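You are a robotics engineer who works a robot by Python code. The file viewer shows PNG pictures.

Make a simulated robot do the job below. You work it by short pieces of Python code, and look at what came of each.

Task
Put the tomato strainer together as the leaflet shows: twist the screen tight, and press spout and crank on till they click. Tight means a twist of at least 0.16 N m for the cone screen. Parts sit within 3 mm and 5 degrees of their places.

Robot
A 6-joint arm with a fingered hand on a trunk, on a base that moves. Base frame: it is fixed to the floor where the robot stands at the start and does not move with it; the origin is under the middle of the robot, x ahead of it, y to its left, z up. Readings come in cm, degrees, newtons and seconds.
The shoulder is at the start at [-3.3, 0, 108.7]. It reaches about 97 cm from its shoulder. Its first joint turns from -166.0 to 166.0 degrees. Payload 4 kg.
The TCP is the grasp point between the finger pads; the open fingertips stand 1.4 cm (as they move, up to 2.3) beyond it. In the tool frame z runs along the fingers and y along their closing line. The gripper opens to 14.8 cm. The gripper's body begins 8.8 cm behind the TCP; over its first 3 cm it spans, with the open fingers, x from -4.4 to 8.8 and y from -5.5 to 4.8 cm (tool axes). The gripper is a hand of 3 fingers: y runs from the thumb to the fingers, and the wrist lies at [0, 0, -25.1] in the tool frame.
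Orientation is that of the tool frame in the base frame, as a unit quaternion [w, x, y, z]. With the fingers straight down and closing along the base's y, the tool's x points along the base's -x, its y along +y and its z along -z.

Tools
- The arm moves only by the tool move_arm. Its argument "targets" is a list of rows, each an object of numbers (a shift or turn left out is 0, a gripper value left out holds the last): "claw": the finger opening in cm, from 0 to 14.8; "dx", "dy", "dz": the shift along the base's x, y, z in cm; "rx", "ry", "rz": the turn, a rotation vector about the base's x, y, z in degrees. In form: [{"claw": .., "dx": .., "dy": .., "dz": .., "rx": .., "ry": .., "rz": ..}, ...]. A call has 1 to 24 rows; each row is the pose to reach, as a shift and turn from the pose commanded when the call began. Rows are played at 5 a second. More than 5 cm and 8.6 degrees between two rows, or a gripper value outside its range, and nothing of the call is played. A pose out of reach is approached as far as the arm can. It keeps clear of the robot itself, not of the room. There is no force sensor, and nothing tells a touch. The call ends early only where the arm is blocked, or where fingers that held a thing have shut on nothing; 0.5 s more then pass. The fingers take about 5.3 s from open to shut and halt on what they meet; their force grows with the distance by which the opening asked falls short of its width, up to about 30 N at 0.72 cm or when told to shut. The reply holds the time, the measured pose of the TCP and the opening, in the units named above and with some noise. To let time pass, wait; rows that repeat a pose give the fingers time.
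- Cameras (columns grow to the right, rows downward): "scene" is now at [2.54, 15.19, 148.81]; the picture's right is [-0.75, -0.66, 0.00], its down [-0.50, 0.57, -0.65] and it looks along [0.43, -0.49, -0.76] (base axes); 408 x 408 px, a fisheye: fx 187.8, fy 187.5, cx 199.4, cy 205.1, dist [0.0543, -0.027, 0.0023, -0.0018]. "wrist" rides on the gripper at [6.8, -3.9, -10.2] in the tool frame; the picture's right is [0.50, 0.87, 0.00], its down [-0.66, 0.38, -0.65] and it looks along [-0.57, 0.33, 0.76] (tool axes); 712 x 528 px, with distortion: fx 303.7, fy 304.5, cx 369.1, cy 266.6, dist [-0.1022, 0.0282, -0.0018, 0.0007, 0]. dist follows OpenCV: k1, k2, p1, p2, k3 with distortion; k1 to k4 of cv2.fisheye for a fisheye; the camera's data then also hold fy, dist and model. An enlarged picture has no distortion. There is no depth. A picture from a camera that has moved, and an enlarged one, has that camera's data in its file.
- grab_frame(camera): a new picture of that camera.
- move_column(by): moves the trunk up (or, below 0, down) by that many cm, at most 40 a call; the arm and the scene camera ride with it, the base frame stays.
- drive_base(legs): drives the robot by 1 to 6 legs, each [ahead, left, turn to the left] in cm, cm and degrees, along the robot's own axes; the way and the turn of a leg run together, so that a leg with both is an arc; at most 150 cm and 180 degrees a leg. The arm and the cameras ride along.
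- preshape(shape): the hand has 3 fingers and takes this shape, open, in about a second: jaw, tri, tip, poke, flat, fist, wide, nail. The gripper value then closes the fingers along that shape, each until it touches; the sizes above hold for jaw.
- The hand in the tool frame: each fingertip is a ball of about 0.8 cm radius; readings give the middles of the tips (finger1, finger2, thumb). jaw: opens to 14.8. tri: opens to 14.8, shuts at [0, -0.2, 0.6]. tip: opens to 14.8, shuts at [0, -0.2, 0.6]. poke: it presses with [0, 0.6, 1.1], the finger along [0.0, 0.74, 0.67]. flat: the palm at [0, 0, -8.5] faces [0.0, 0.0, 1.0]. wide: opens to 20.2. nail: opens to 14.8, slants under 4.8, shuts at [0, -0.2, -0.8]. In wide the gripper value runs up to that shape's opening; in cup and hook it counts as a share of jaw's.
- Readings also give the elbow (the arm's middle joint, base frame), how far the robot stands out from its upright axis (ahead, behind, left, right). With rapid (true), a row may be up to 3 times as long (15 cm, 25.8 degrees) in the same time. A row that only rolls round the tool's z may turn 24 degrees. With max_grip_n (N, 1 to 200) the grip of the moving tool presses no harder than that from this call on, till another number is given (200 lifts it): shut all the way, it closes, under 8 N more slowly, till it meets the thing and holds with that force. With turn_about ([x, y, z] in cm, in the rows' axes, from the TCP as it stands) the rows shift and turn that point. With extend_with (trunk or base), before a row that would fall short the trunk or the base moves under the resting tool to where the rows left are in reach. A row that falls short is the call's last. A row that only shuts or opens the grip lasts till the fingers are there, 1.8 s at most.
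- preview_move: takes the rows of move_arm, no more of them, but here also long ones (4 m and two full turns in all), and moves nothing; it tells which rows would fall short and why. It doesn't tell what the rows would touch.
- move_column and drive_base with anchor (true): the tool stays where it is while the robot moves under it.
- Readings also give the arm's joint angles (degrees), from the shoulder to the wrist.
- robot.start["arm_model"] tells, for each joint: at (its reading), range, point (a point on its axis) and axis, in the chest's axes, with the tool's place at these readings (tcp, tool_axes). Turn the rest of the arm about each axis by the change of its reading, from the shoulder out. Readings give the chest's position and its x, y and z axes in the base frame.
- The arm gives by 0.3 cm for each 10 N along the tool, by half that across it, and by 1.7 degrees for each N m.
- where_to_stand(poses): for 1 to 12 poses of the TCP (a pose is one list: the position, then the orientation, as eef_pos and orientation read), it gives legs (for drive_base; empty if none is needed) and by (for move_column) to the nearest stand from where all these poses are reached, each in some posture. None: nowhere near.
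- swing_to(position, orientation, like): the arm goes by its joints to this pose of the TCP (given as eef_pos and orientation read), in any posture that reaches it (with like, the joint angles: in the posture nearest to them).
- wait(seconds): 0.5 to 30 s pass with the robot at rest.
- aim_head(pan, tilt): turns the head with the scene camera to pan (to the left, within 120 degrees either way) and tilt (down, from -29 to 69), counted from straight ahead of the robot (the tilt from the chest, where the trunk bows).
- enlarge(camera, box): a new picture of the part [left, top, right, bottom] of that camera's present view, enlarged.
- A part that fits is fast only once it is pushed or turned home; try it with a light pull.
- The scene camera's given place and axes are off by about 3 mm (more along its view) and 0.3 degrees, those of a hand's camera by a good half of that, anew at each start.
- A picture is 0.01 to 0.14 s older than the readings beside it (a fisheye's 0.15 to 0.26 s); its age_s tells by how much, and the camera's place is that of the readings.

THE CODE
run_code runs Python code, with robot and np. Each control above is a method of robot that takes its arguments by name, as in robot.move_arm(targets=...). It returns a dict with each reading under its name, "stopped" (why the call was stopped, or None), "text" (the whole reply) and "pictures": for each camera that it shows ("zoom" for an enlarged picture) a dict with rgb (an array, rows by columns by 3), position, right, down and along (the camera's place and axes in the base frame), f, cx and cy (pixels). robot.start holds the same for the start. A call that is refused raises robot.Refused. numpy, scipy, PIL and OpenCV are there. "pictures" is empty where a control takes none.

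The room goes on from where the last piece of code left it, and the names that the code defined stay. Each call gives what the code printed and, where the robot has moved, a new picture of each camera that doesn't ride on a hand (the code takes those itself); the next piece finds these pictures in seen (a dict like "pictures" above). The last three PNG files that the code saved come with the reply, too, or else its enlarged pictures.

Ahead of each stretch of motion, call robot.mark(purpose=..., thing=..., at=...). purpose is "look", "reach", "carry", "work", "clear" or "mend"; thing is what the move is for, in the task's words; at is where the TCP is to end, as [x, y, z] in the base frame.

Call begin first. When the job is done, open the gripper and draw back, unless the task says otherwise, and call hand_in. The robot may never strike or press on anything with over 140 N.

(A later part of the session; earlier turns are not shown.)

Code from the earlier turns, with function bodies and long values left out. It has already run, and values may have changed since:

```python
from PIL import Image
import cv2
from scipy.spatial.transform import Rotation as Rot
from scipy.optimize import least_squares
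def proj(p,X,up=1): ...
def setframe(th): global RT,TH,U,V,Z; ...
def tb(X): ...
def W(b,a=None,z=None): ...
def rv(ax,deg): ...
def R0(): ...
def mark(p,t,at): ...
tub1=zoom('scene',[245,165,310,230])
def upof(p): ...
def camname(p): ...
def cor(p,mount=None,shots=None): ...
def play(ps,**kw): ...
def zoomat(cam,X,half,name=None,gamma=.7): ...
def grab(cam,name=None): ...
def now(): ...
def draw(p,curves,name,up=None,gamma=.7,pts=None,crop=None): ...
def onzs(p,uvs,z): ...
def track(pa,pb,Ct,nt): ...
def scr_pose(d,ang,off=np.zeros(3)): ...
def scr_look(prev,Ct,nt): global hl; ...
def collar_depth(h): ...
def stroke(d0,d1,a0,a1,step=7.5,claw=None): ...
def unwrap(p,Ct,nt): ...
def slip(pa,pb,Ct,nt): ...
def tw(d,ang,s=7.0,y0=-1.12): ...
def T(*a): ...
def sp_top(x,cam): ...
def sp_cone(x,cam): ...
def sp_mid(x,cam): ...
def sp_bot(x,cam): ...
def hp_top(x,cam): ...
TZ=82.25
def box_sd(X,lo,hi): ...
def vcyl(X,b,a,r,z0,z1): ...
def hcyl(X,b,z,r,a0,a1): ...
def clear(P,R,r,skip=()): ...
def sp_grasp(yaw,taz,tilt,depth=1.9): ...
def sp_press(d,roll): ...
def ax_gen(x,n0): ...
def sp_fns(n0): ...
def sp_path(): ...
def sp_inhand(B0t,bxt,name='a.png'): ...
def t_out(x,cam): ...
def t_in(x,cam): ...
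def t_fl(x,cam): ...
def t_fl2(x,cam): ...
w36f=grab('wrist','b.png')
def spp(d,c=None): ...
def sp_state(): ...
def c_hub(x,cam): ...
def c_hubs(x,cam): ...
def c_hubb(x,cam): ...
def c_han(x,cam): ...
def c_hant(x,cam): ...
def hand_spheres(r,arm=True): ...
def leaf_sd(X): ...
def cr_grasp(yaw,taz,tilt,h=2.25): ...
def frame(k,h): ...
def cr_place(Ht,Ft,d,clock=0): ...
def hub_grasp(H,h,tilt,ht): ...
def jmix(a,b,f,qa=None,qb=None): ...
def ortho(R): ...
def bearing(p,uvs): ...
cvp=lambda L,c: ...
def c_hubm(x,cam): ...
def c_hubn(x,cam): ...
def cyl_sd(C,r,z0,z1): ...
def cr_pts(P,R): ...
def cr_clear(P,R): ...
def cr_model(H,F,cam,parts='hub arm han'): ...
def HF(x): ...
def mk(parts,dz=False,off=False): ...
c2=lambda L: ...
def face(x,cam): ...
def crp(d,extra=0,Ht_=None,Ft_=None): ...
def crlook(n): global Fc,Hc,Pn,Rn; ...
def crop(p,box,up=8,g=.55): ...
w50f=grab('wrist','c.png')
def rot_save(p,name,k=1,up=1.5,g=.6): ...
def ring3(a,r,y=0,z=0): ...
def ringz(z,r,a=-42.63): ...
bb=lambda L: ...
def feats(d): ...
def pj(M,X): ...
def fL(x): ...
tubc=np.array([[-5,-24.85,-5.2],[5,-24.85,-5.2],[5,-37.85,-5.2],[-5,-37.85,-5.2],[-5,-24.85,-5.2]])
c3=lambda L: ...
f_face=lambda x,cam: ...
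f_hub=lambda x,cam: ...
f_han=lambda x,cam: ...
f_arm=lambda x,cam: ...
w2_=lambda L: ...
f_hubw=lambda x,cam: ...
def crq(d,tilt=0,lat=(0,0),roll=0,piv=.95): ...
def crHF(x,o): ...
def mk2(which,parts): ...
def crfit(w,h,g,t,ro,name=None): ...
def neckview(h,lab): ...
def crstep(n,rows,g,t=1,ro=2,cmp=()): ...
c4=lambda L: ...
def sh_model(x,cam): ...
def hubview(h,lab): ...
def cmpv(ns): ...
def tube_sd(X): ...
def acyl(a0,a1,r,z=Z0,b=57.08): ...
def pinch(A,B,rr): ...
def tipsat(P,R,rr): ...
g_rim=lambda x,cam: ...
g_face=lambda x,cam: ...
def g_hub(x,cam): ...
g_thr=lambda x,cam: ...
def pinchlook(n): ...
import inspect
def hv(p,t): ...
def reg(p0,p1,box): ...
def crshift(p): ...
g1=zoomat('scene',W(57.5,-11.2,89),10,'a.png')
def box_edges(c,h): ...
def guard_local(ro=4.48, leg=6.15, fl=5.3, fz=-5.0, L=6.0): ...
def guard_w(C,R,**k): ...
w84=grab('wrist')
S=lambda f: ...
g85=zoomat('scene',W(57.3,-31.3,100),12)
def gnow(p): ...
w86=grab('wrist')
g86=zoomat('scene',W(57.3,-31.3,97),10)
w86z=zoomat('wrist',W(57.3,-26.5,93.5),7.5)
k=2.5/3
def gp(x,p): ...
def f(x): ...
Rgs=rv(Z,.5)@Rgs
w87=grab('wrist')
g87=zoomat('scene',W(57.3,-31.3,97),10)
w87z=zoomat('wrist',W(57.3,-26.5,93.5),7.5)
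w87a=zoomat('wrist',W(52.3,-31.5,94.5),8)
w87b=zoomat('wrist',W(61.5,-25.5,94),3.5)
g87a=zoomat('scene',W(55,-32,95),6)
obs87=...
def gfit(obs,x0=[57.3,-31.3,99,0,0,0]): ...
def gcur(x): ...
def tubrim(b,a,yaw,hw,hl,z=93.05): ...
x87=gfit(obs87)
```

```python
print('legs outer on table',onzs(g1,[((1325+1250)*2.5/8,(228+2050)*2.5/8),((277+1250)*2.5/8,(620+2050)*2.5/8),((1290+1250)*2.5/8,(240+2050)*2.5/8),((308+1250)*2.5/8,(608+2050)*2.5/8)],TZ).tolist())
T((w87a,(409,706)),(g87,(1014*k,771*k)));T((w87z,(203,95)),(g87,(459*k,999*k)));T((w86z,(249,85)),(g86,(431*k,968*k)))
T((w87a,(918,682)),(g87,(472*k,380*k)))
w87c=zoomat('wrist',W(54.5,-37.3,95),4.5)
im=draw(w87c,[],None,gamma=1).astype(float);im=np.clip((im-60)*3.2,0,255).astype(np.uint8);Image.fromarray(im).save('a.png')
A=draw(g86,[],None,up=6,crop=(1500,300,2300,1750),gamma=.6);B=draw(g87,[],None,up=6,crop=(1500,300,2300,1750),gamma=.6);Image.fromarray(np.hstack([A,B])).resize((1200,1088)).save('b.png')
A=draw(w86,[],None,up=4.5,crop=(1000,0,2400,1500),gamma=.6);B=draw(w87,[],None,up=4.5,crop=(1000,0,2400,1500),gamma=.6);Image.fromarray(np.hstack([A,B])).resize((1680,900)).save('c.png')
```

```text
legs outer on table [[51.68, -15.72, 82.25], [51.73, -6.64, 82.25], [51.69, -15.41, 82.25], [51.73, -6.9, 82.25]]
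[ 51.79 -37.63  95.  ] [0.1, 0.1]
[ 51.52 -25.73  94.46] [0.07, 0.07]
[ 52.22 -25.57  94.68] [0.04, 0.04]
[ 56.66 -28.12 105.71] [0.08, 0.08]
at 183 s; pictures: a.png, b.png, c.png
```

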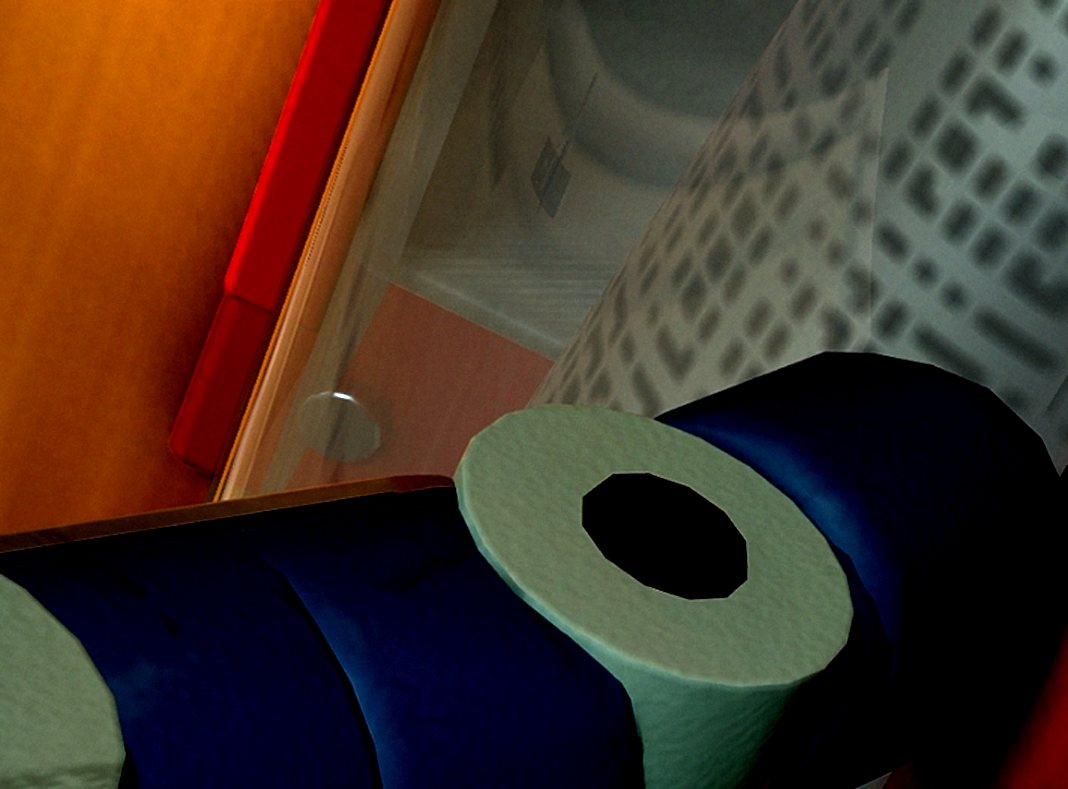

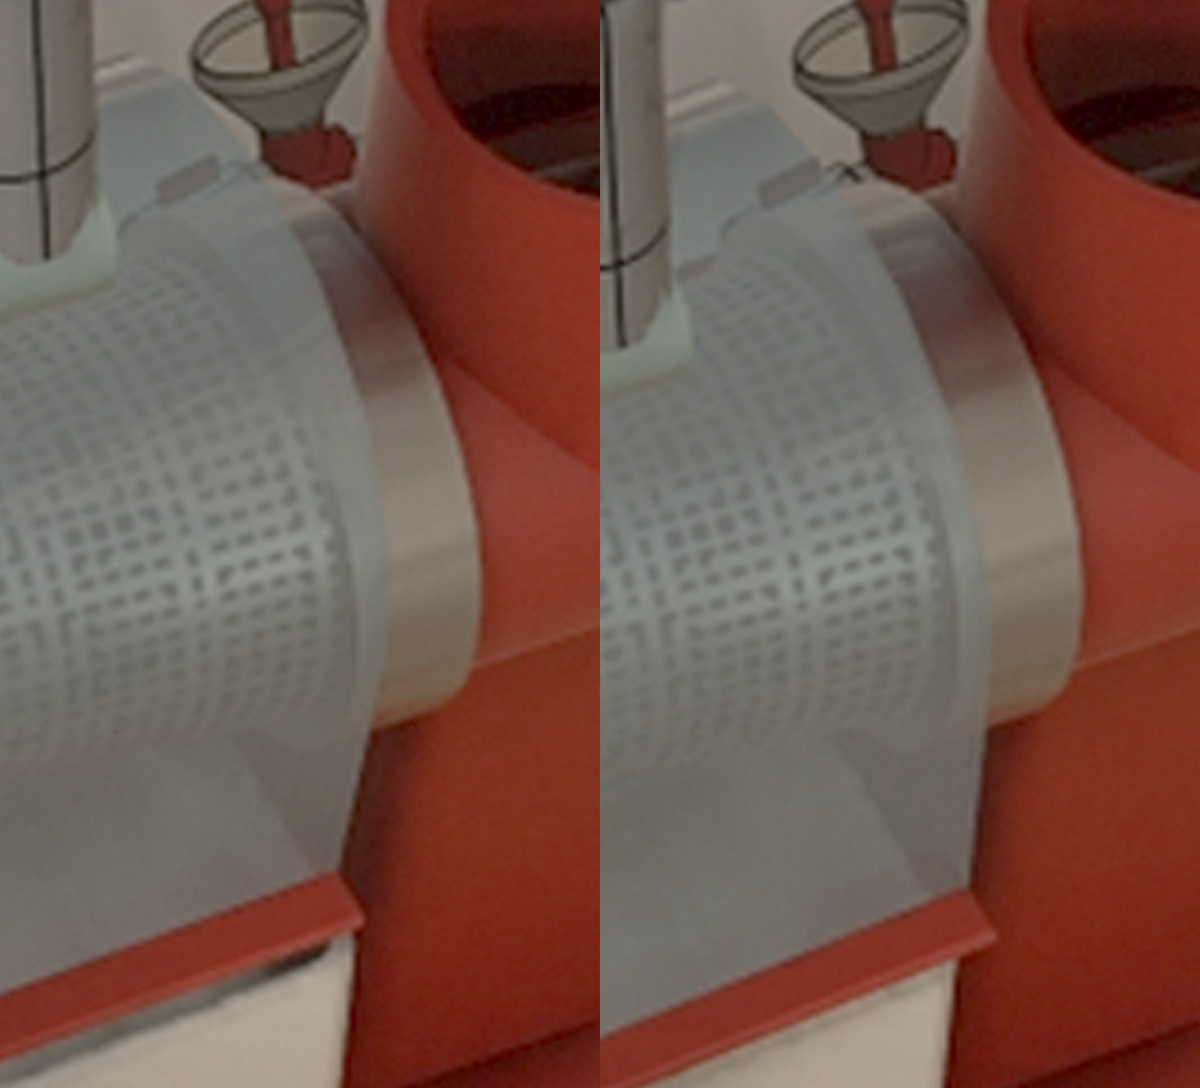

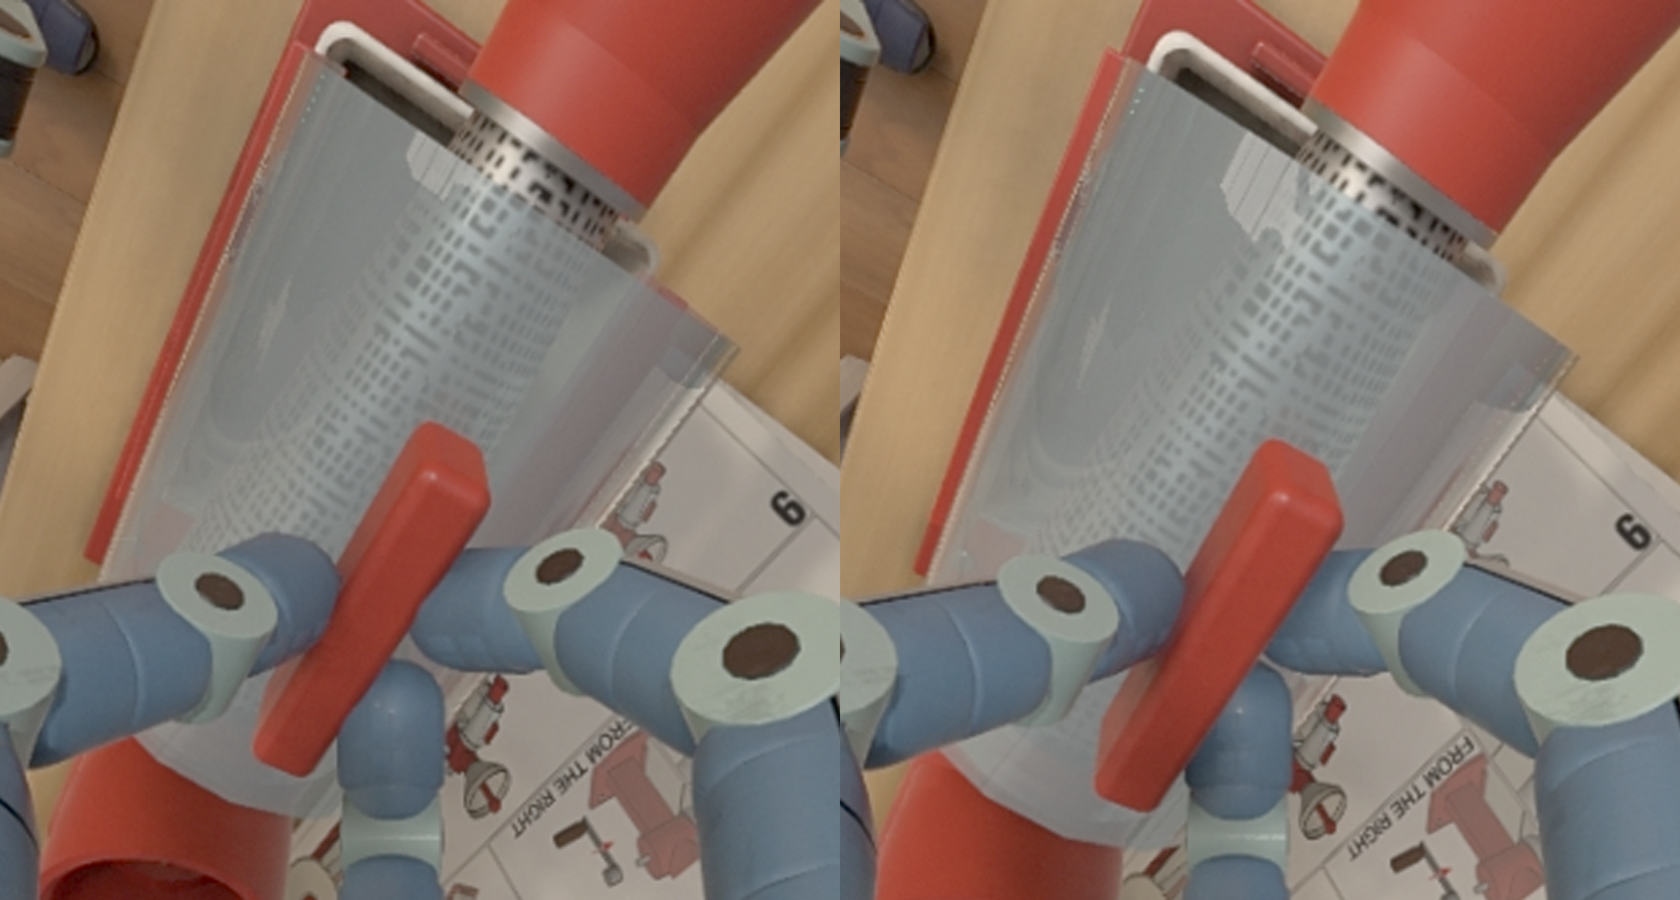

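```python
print('rim front-right');T((g85,(793,722)),(w78,(1021,33)),(w77,(985,24)))
print('rim front-left');T((g85,(342,897)),(w86z,(322,66)))
print('plate front edge',onzs(g87a,[(300*k,1192*k),(760*k,1018*k),(1215*k,842*k)],83.05).tolist())
print('tub bottom front',onzs(g87a,[(385*k,1087*k),(860*k,895*k)],83.05).tolist())
t1=zoomat('scene',W(54,-32,86),6);draw(t1,[],'a.png',up=3.5,gamma=.55)
draw(w78,[],'b.png',up=4.5,crop=(2000,0,3204,700),gamma=.55)
draw(w77,[],'c.png',up=4.5,crop=(1900,0,3204,700),gamma=.55)
```

```text
rim front-right
[ 52.54 -37.38  93.94] [0.01, 0.07, 0.07]
rim front-left
[ 52.83 -25.08  92.73] [0.08, 0.08]
plate front edge [[50.8, -23.55, 83.05], [50.77, -34.51, 83.05], [50.82, -46.25, 83.05]]
tub bottom front [[52.38, -26.16, 83.05], [52.7, -38.0, 83.05]]
at 183 s; pictures: a.png, b.png, c.png
```

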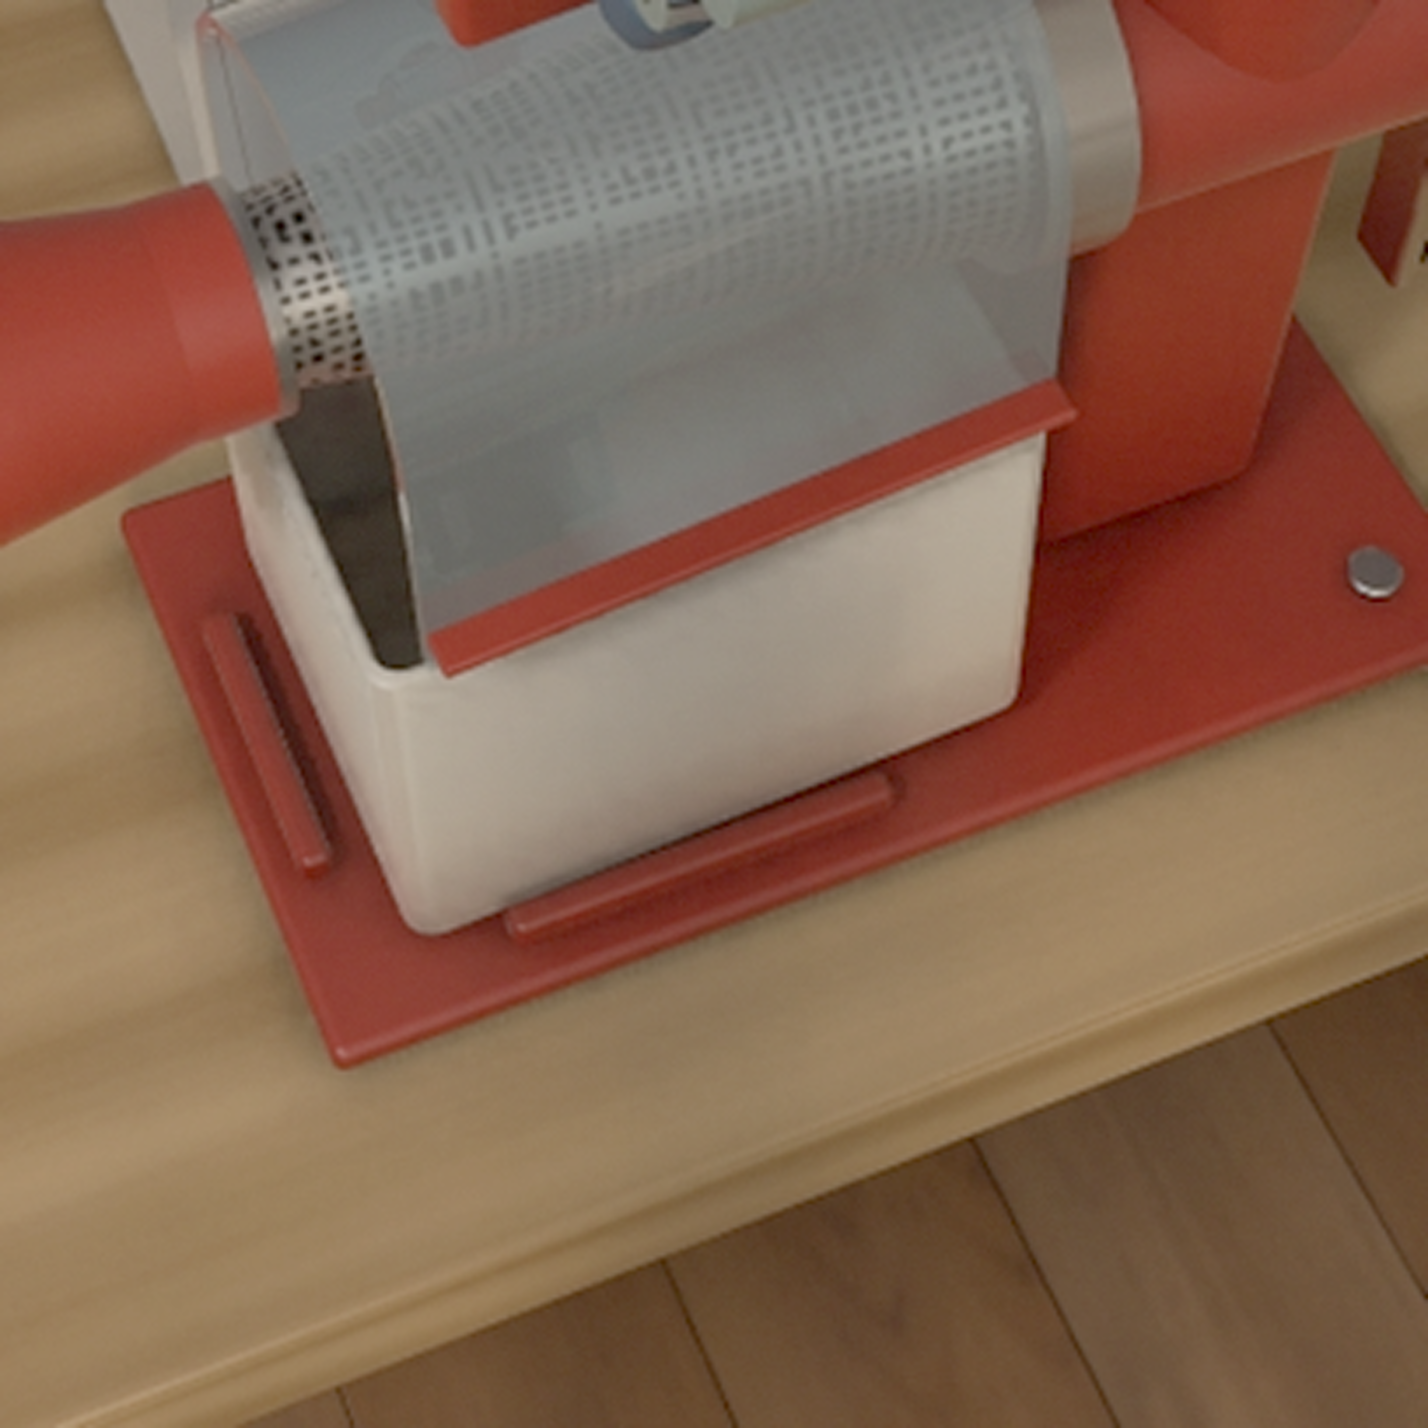

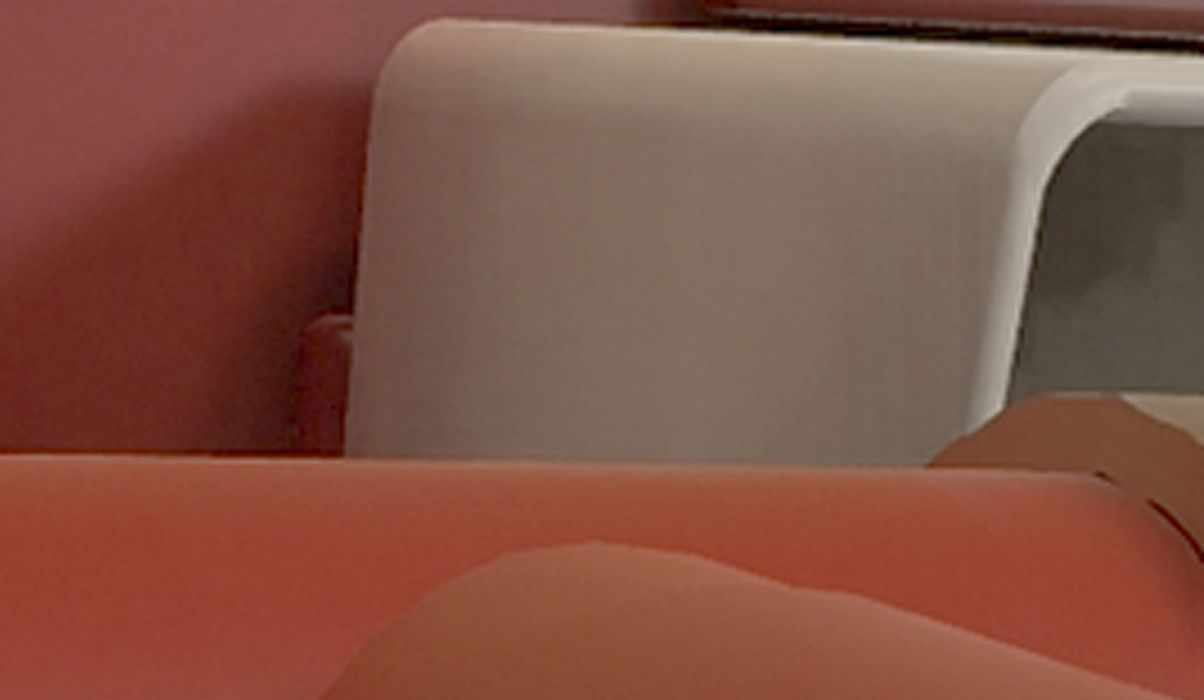

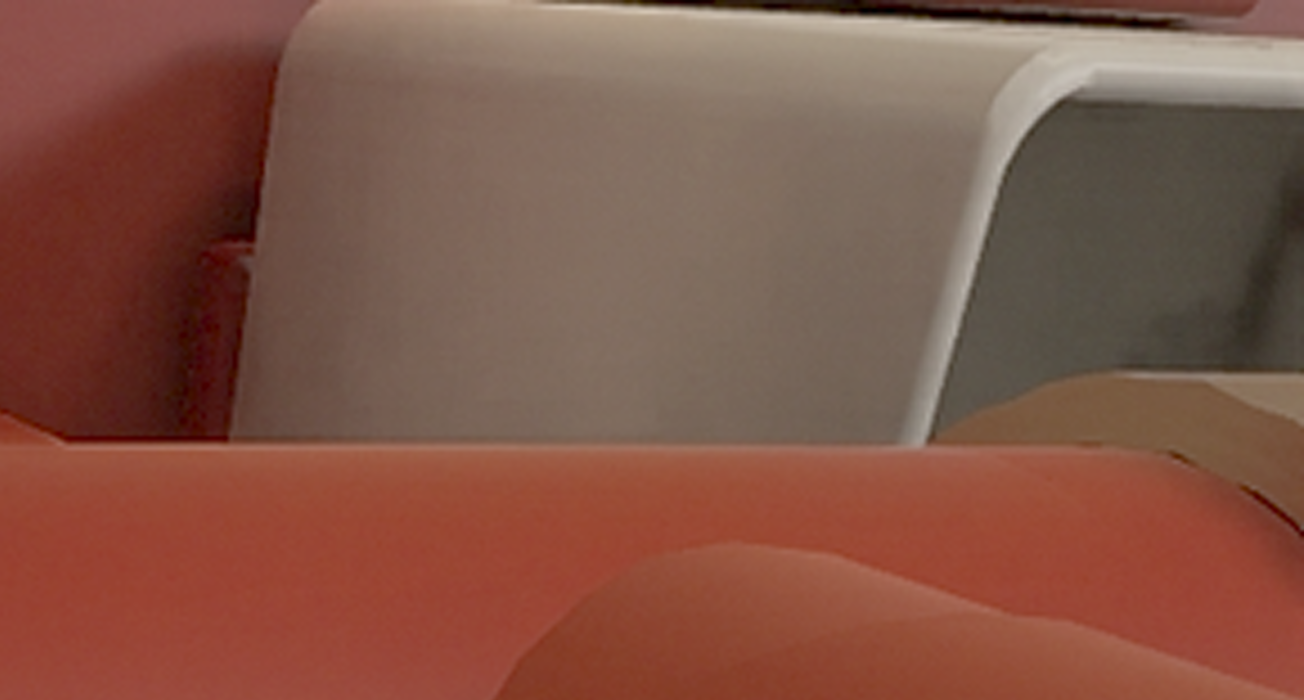

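```python
cands=[]
for kk,v in list(globals().items()):
    if isinstance(v,dict) and 'rgb' in v and 'position' in v:
        try:
            X=W(52.3,-31.3,84);uv=proj(cor(v),X)[0];H,Wd=v['rgb'].shape[:2];d=(X-np.array(v['position']))
            if 0<uv[0]<Wd and 0<uv[1]<H and d@v['along']>0 and v['f']/np.linalg.norm(d)>7: cands.append((kk,tb(np.array(v['position'])).round(0).tolist(),round(float(v['f']/np.linalg.norm(d)),1),uv.round(0).tolist()))
        except Exception as e: pass
for c in cands: print(c)
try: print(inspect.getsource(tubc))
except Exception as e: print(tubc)
print(type(tub1))
```

```text
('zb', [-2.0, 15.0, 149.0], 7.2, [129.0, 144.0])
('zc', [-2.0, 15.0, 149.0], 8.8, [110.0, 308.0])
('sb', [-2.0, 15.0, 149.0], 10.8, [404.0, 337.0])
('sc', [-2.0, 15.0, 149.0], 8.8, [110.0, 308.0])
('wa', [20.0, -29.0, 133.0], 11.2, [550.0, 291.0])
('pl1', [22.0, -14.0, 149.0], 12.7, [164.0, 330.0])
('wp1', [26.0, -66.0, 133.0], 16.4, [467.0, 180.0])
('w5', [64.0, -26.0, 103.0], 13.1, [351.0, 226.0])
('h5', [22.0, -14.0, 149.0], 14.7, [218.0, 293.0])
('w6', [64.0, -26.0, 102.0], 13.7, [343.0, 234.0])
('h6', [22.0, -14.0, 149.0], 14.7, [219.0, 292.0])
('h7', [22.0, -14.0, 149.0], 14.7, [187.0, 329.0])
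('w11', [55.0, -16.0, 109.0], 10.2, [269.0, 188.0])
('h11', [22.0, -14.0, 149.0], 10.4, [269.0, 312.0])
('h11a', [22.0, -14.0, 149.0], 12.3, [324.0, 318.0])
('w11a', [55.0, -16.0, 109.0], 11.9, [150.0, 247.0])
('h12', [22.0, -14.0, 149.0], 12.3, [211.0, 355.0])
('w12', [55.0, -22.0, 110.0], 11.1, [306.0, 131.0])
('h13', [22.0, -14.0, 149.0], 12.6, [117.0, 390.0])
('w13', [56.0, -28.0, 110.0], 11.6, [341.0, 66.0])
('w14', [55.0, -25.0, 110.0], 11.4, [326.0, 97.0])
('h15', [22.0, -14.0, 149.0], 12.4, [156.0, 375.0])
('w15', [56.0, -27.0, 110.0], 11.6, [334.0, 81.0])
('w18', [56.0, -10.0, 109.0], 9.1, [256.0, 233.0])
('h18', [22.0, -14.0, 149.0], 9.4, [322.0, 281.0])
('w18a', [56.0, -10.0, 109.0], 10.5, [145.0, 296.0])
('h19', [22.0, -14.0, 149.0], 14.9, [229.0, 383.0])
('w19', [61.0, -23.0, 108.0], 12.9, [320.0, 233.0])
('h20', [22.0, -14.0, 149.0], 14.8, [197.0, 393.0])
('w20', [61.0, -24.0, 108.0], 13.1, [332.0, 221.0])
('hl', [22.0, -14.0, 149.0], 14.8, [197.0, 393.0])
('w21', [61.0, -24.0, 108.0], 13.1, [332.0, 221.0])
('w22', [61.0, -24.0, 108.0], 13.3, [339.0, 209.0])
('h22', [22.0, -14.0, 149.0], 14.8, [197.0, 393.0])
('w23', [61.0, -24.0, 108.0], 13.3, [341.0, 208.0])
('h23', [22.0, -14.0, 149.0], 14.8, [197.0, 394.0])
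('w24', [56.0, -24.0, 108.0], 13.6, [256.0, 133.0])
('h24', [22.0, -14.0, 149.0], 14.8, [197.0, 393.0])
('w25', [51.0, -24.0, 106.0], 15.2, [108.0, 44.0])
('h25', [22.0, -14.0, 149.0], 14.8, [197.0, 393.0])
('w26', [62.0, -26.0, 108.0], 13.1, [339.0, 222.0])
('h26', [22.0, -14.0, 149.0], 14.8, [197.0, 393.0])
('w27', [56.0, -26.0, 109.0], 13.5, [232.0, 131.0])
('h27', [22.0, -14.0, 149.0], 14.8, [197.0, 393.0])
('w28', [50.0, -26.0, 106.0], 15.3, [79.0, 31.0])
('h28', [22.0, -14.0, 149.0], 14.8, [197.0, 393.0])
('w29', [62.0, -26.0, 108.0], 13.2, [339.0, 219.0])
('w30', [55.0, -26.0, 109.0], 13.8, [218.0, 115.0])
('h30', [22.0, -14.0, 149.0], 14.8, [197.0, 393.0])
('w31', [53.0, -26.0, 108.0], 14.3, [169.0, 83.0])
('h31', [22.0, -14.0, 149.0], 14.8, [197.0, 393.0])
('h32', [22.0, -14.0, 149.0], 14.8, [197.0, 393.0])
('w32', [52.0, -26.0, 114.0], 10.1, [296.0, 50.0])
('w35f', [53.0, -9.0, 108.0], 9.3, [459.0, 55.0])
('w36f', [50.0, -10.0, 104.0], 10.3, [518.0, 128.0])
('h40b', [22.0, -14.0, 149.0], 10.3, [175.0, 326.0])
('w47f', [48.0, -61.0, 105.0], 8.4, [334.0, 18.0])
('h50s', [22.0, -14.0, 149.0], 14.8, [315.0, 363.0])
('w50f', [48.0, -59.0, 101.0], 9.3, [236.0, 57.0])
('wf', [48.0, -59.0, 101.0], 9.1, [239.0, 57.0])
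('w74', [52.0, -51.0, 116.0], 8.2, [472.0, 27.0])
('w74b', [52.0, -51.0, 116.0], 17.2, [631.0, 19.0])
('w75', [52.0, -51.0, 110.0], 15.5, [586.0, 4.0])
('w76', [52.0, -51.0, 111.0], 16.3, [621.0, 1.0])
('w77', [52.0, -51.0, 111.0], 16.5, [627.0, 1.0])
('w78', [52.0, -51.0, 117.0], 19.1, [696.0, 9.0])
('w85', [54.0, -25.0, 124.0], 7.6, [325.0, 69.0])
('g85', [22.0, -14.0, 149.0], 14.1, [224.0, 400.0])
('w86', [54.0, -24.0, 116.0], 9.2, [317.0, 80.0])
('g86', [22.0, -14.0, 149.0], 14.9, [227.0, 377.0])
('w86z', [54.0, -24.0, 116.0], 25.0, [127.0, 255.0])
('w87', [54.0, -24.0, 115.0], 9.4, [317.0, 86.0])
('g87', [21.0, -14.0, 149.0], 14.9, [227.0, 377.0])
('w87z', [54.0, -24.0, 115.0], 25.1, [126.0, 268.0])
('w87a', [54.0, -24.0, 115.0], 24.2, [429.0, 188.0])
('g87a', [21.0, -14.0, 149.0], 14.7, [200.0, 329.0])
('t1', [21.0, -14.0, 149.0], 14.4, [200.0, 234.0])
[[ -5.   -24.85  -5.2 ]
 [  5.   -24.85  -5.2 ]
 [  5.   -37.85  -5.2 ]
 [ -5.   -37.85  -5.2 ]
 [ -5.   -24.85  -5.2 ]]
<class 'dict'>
at 183 s; pictures: none, as the robot has not moved
```

```python
def warpto(p,ref,up=2.0,gamma=.6):
    H,Wd=ref['rgb'].shape[:2];u,v=np.meshgrid((np.arange(int(Wd*up))+.5)/up-.5,(np.arange(int(H*up))+.5)/up-.5)
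    d=((u-ref['cx'])/ref['f'])[...,None]*np.array(ref['right'])+((v-ref['cy'])/ref['f'])[...,None]*np.array(ref['down'])+np.array(ref['along'])
    uv=proj(p,np.array(p['position'])+70*d.reshape(-1,3)).reshape(*u.shape,2).astype(np.float32)
    return (255*(cv2.remap(p['rgb'],uv[...,0],uv[...,1],cv2.INTER_CUBIC)/255.)**gamma).astype(np.uint8)
ims=[]
for n in ('pl1','h6','h7','h12','h50s','t1'):
    im=warpto(globals()[n],t1)[100:680,40:680].copy();cv2.putText(im,n,(5,25),0,.9,(0,255,0),2);ims.append(im)
Image.fromarray(np.vstack([np.hstack(ims[:3]),np.hstack(ims[3:])])).save('a.png')
draw(w36f,[],'b.png');draw(w50f,[],'c.png',up=4,crop=(500,0,1800,900))
```

```text
at 183 s; pictures: a.png, b.png, c.png
```

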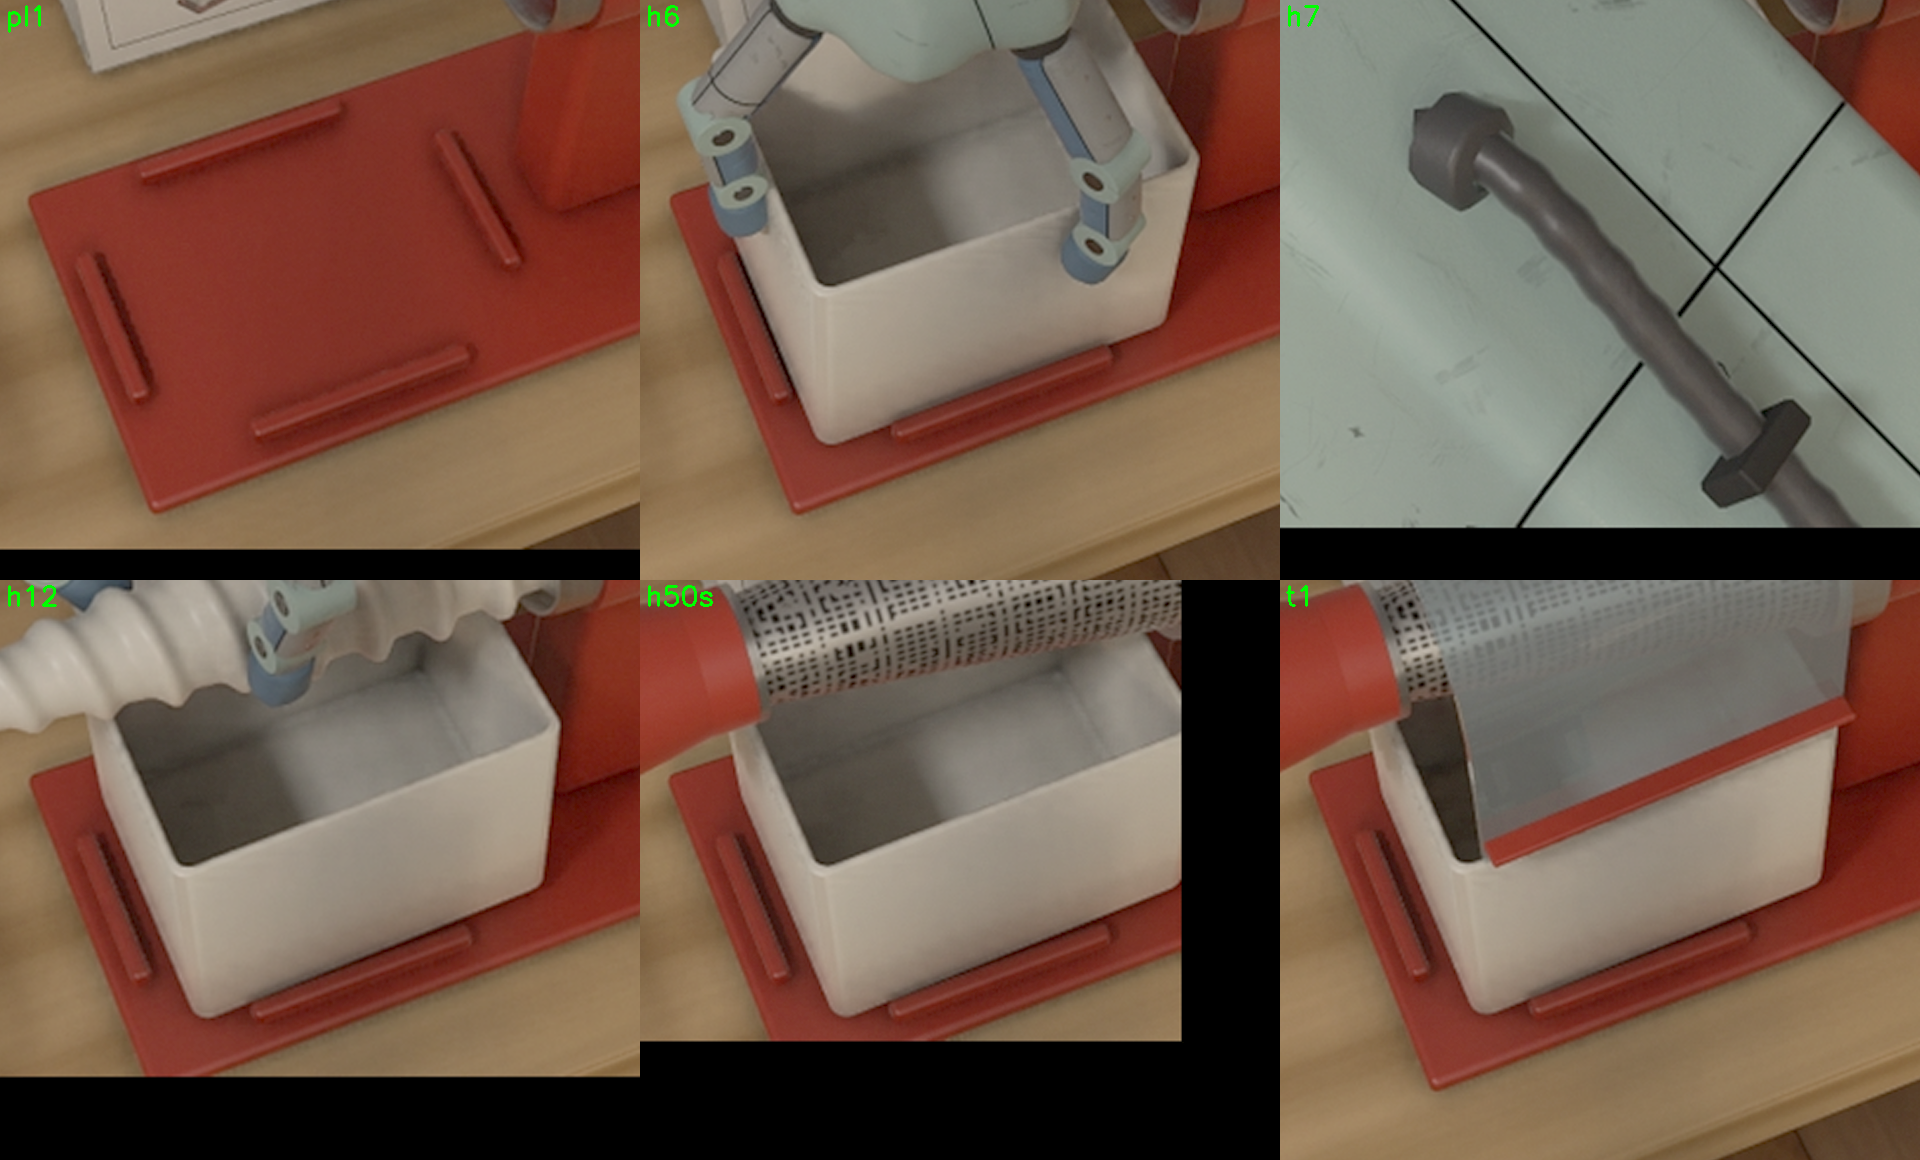

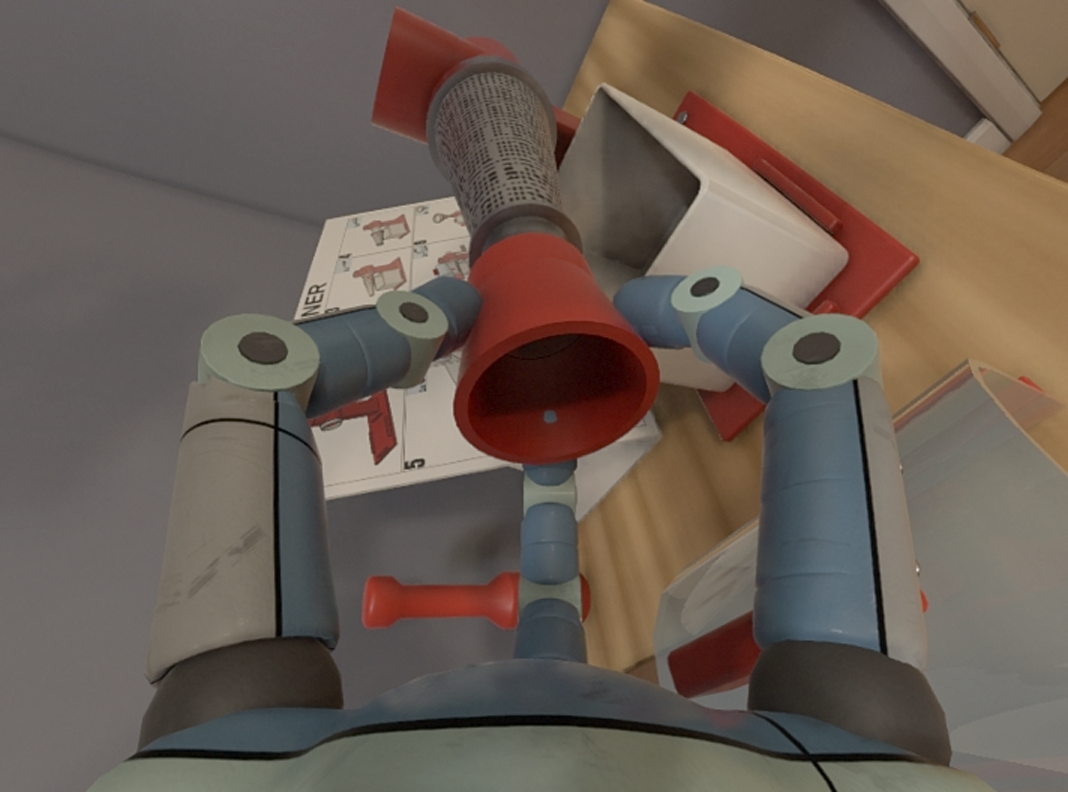

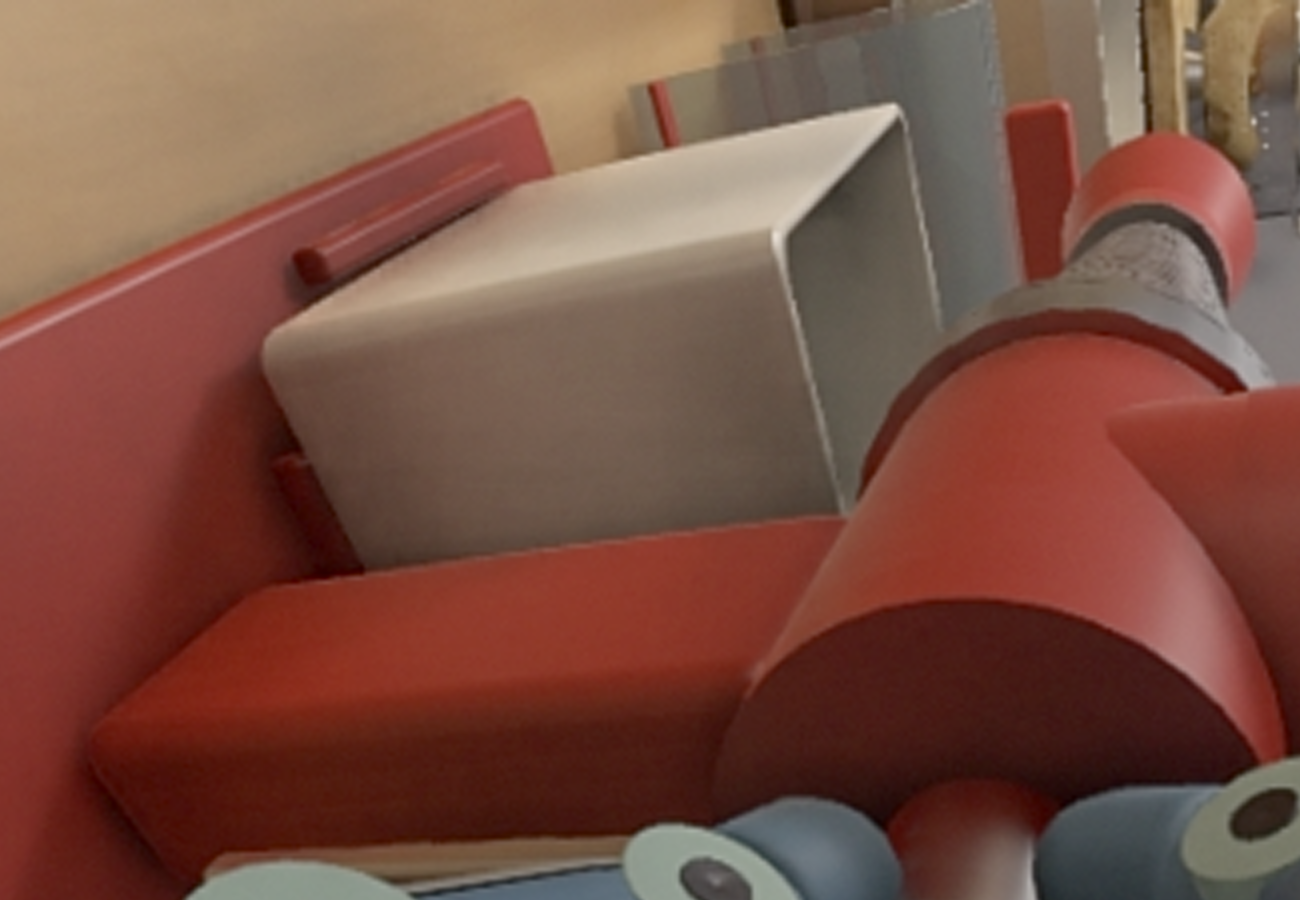

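```python
Pm=W(57.78,-30.85,105.7)
mark('mend','tub',Pm)
r=play([(W(57.5,-30.98,105.1),Rgs,None),(W(57.58,-30.95,105.55),Rgs,None),(Pm,Rgs,None)])
def glook(n):
    G=globals();now();G[f'w{n}']=grab('wrist');G[f'g{n}']=zoomat('scene',W(55,-32,92),6);G[f'w{n}z']=zoomat('wrist',W(57.0,-25.6,93.5),6.2);G[f'w{n}c']=zoomat('wrist',W(54.5,-37.3,95),4.5)
    draw(G[f'w{n}z'],[],'a.png',gamma=.6);draw(G[f'g{n}'],[],'b.png',up=3,gamma=.6)
    im=draw(G[f'w{n}c'],[],None,gamma=1).astype(float);Image.fromarray(np.clip((im-45)*2.8,0,255).astype(np.uint8)).save('c.png')
glook(88)
```

```text
t 184.3 stopped None tcp(b,a,z) [ 57.75 -30.74 105.62] rot [-0.  -0.3  0.4] w 2.02 q [-2.1, 3.7, 0.0, 106.3, -0.5, 60.5, 1.3]
  tips [[0.91, 0.71, 0.35], [-0.8, 0.76, 0.33], [0.01, -1.67, 0.49]] base [5.7, -35.88, -19.0] chest [0.04, -33.5, 109.15]
  err [-0.03  0.11 -0.08] [-0.04 -0.25  0.16]
  cam-tcp [ 57.91 -30.99 105.85] err [ 0.13 -0.14  0.15] [-0.15 -0.24  0.22]
at 184 s; pictures: scene, a.png, b.png, c.png
```

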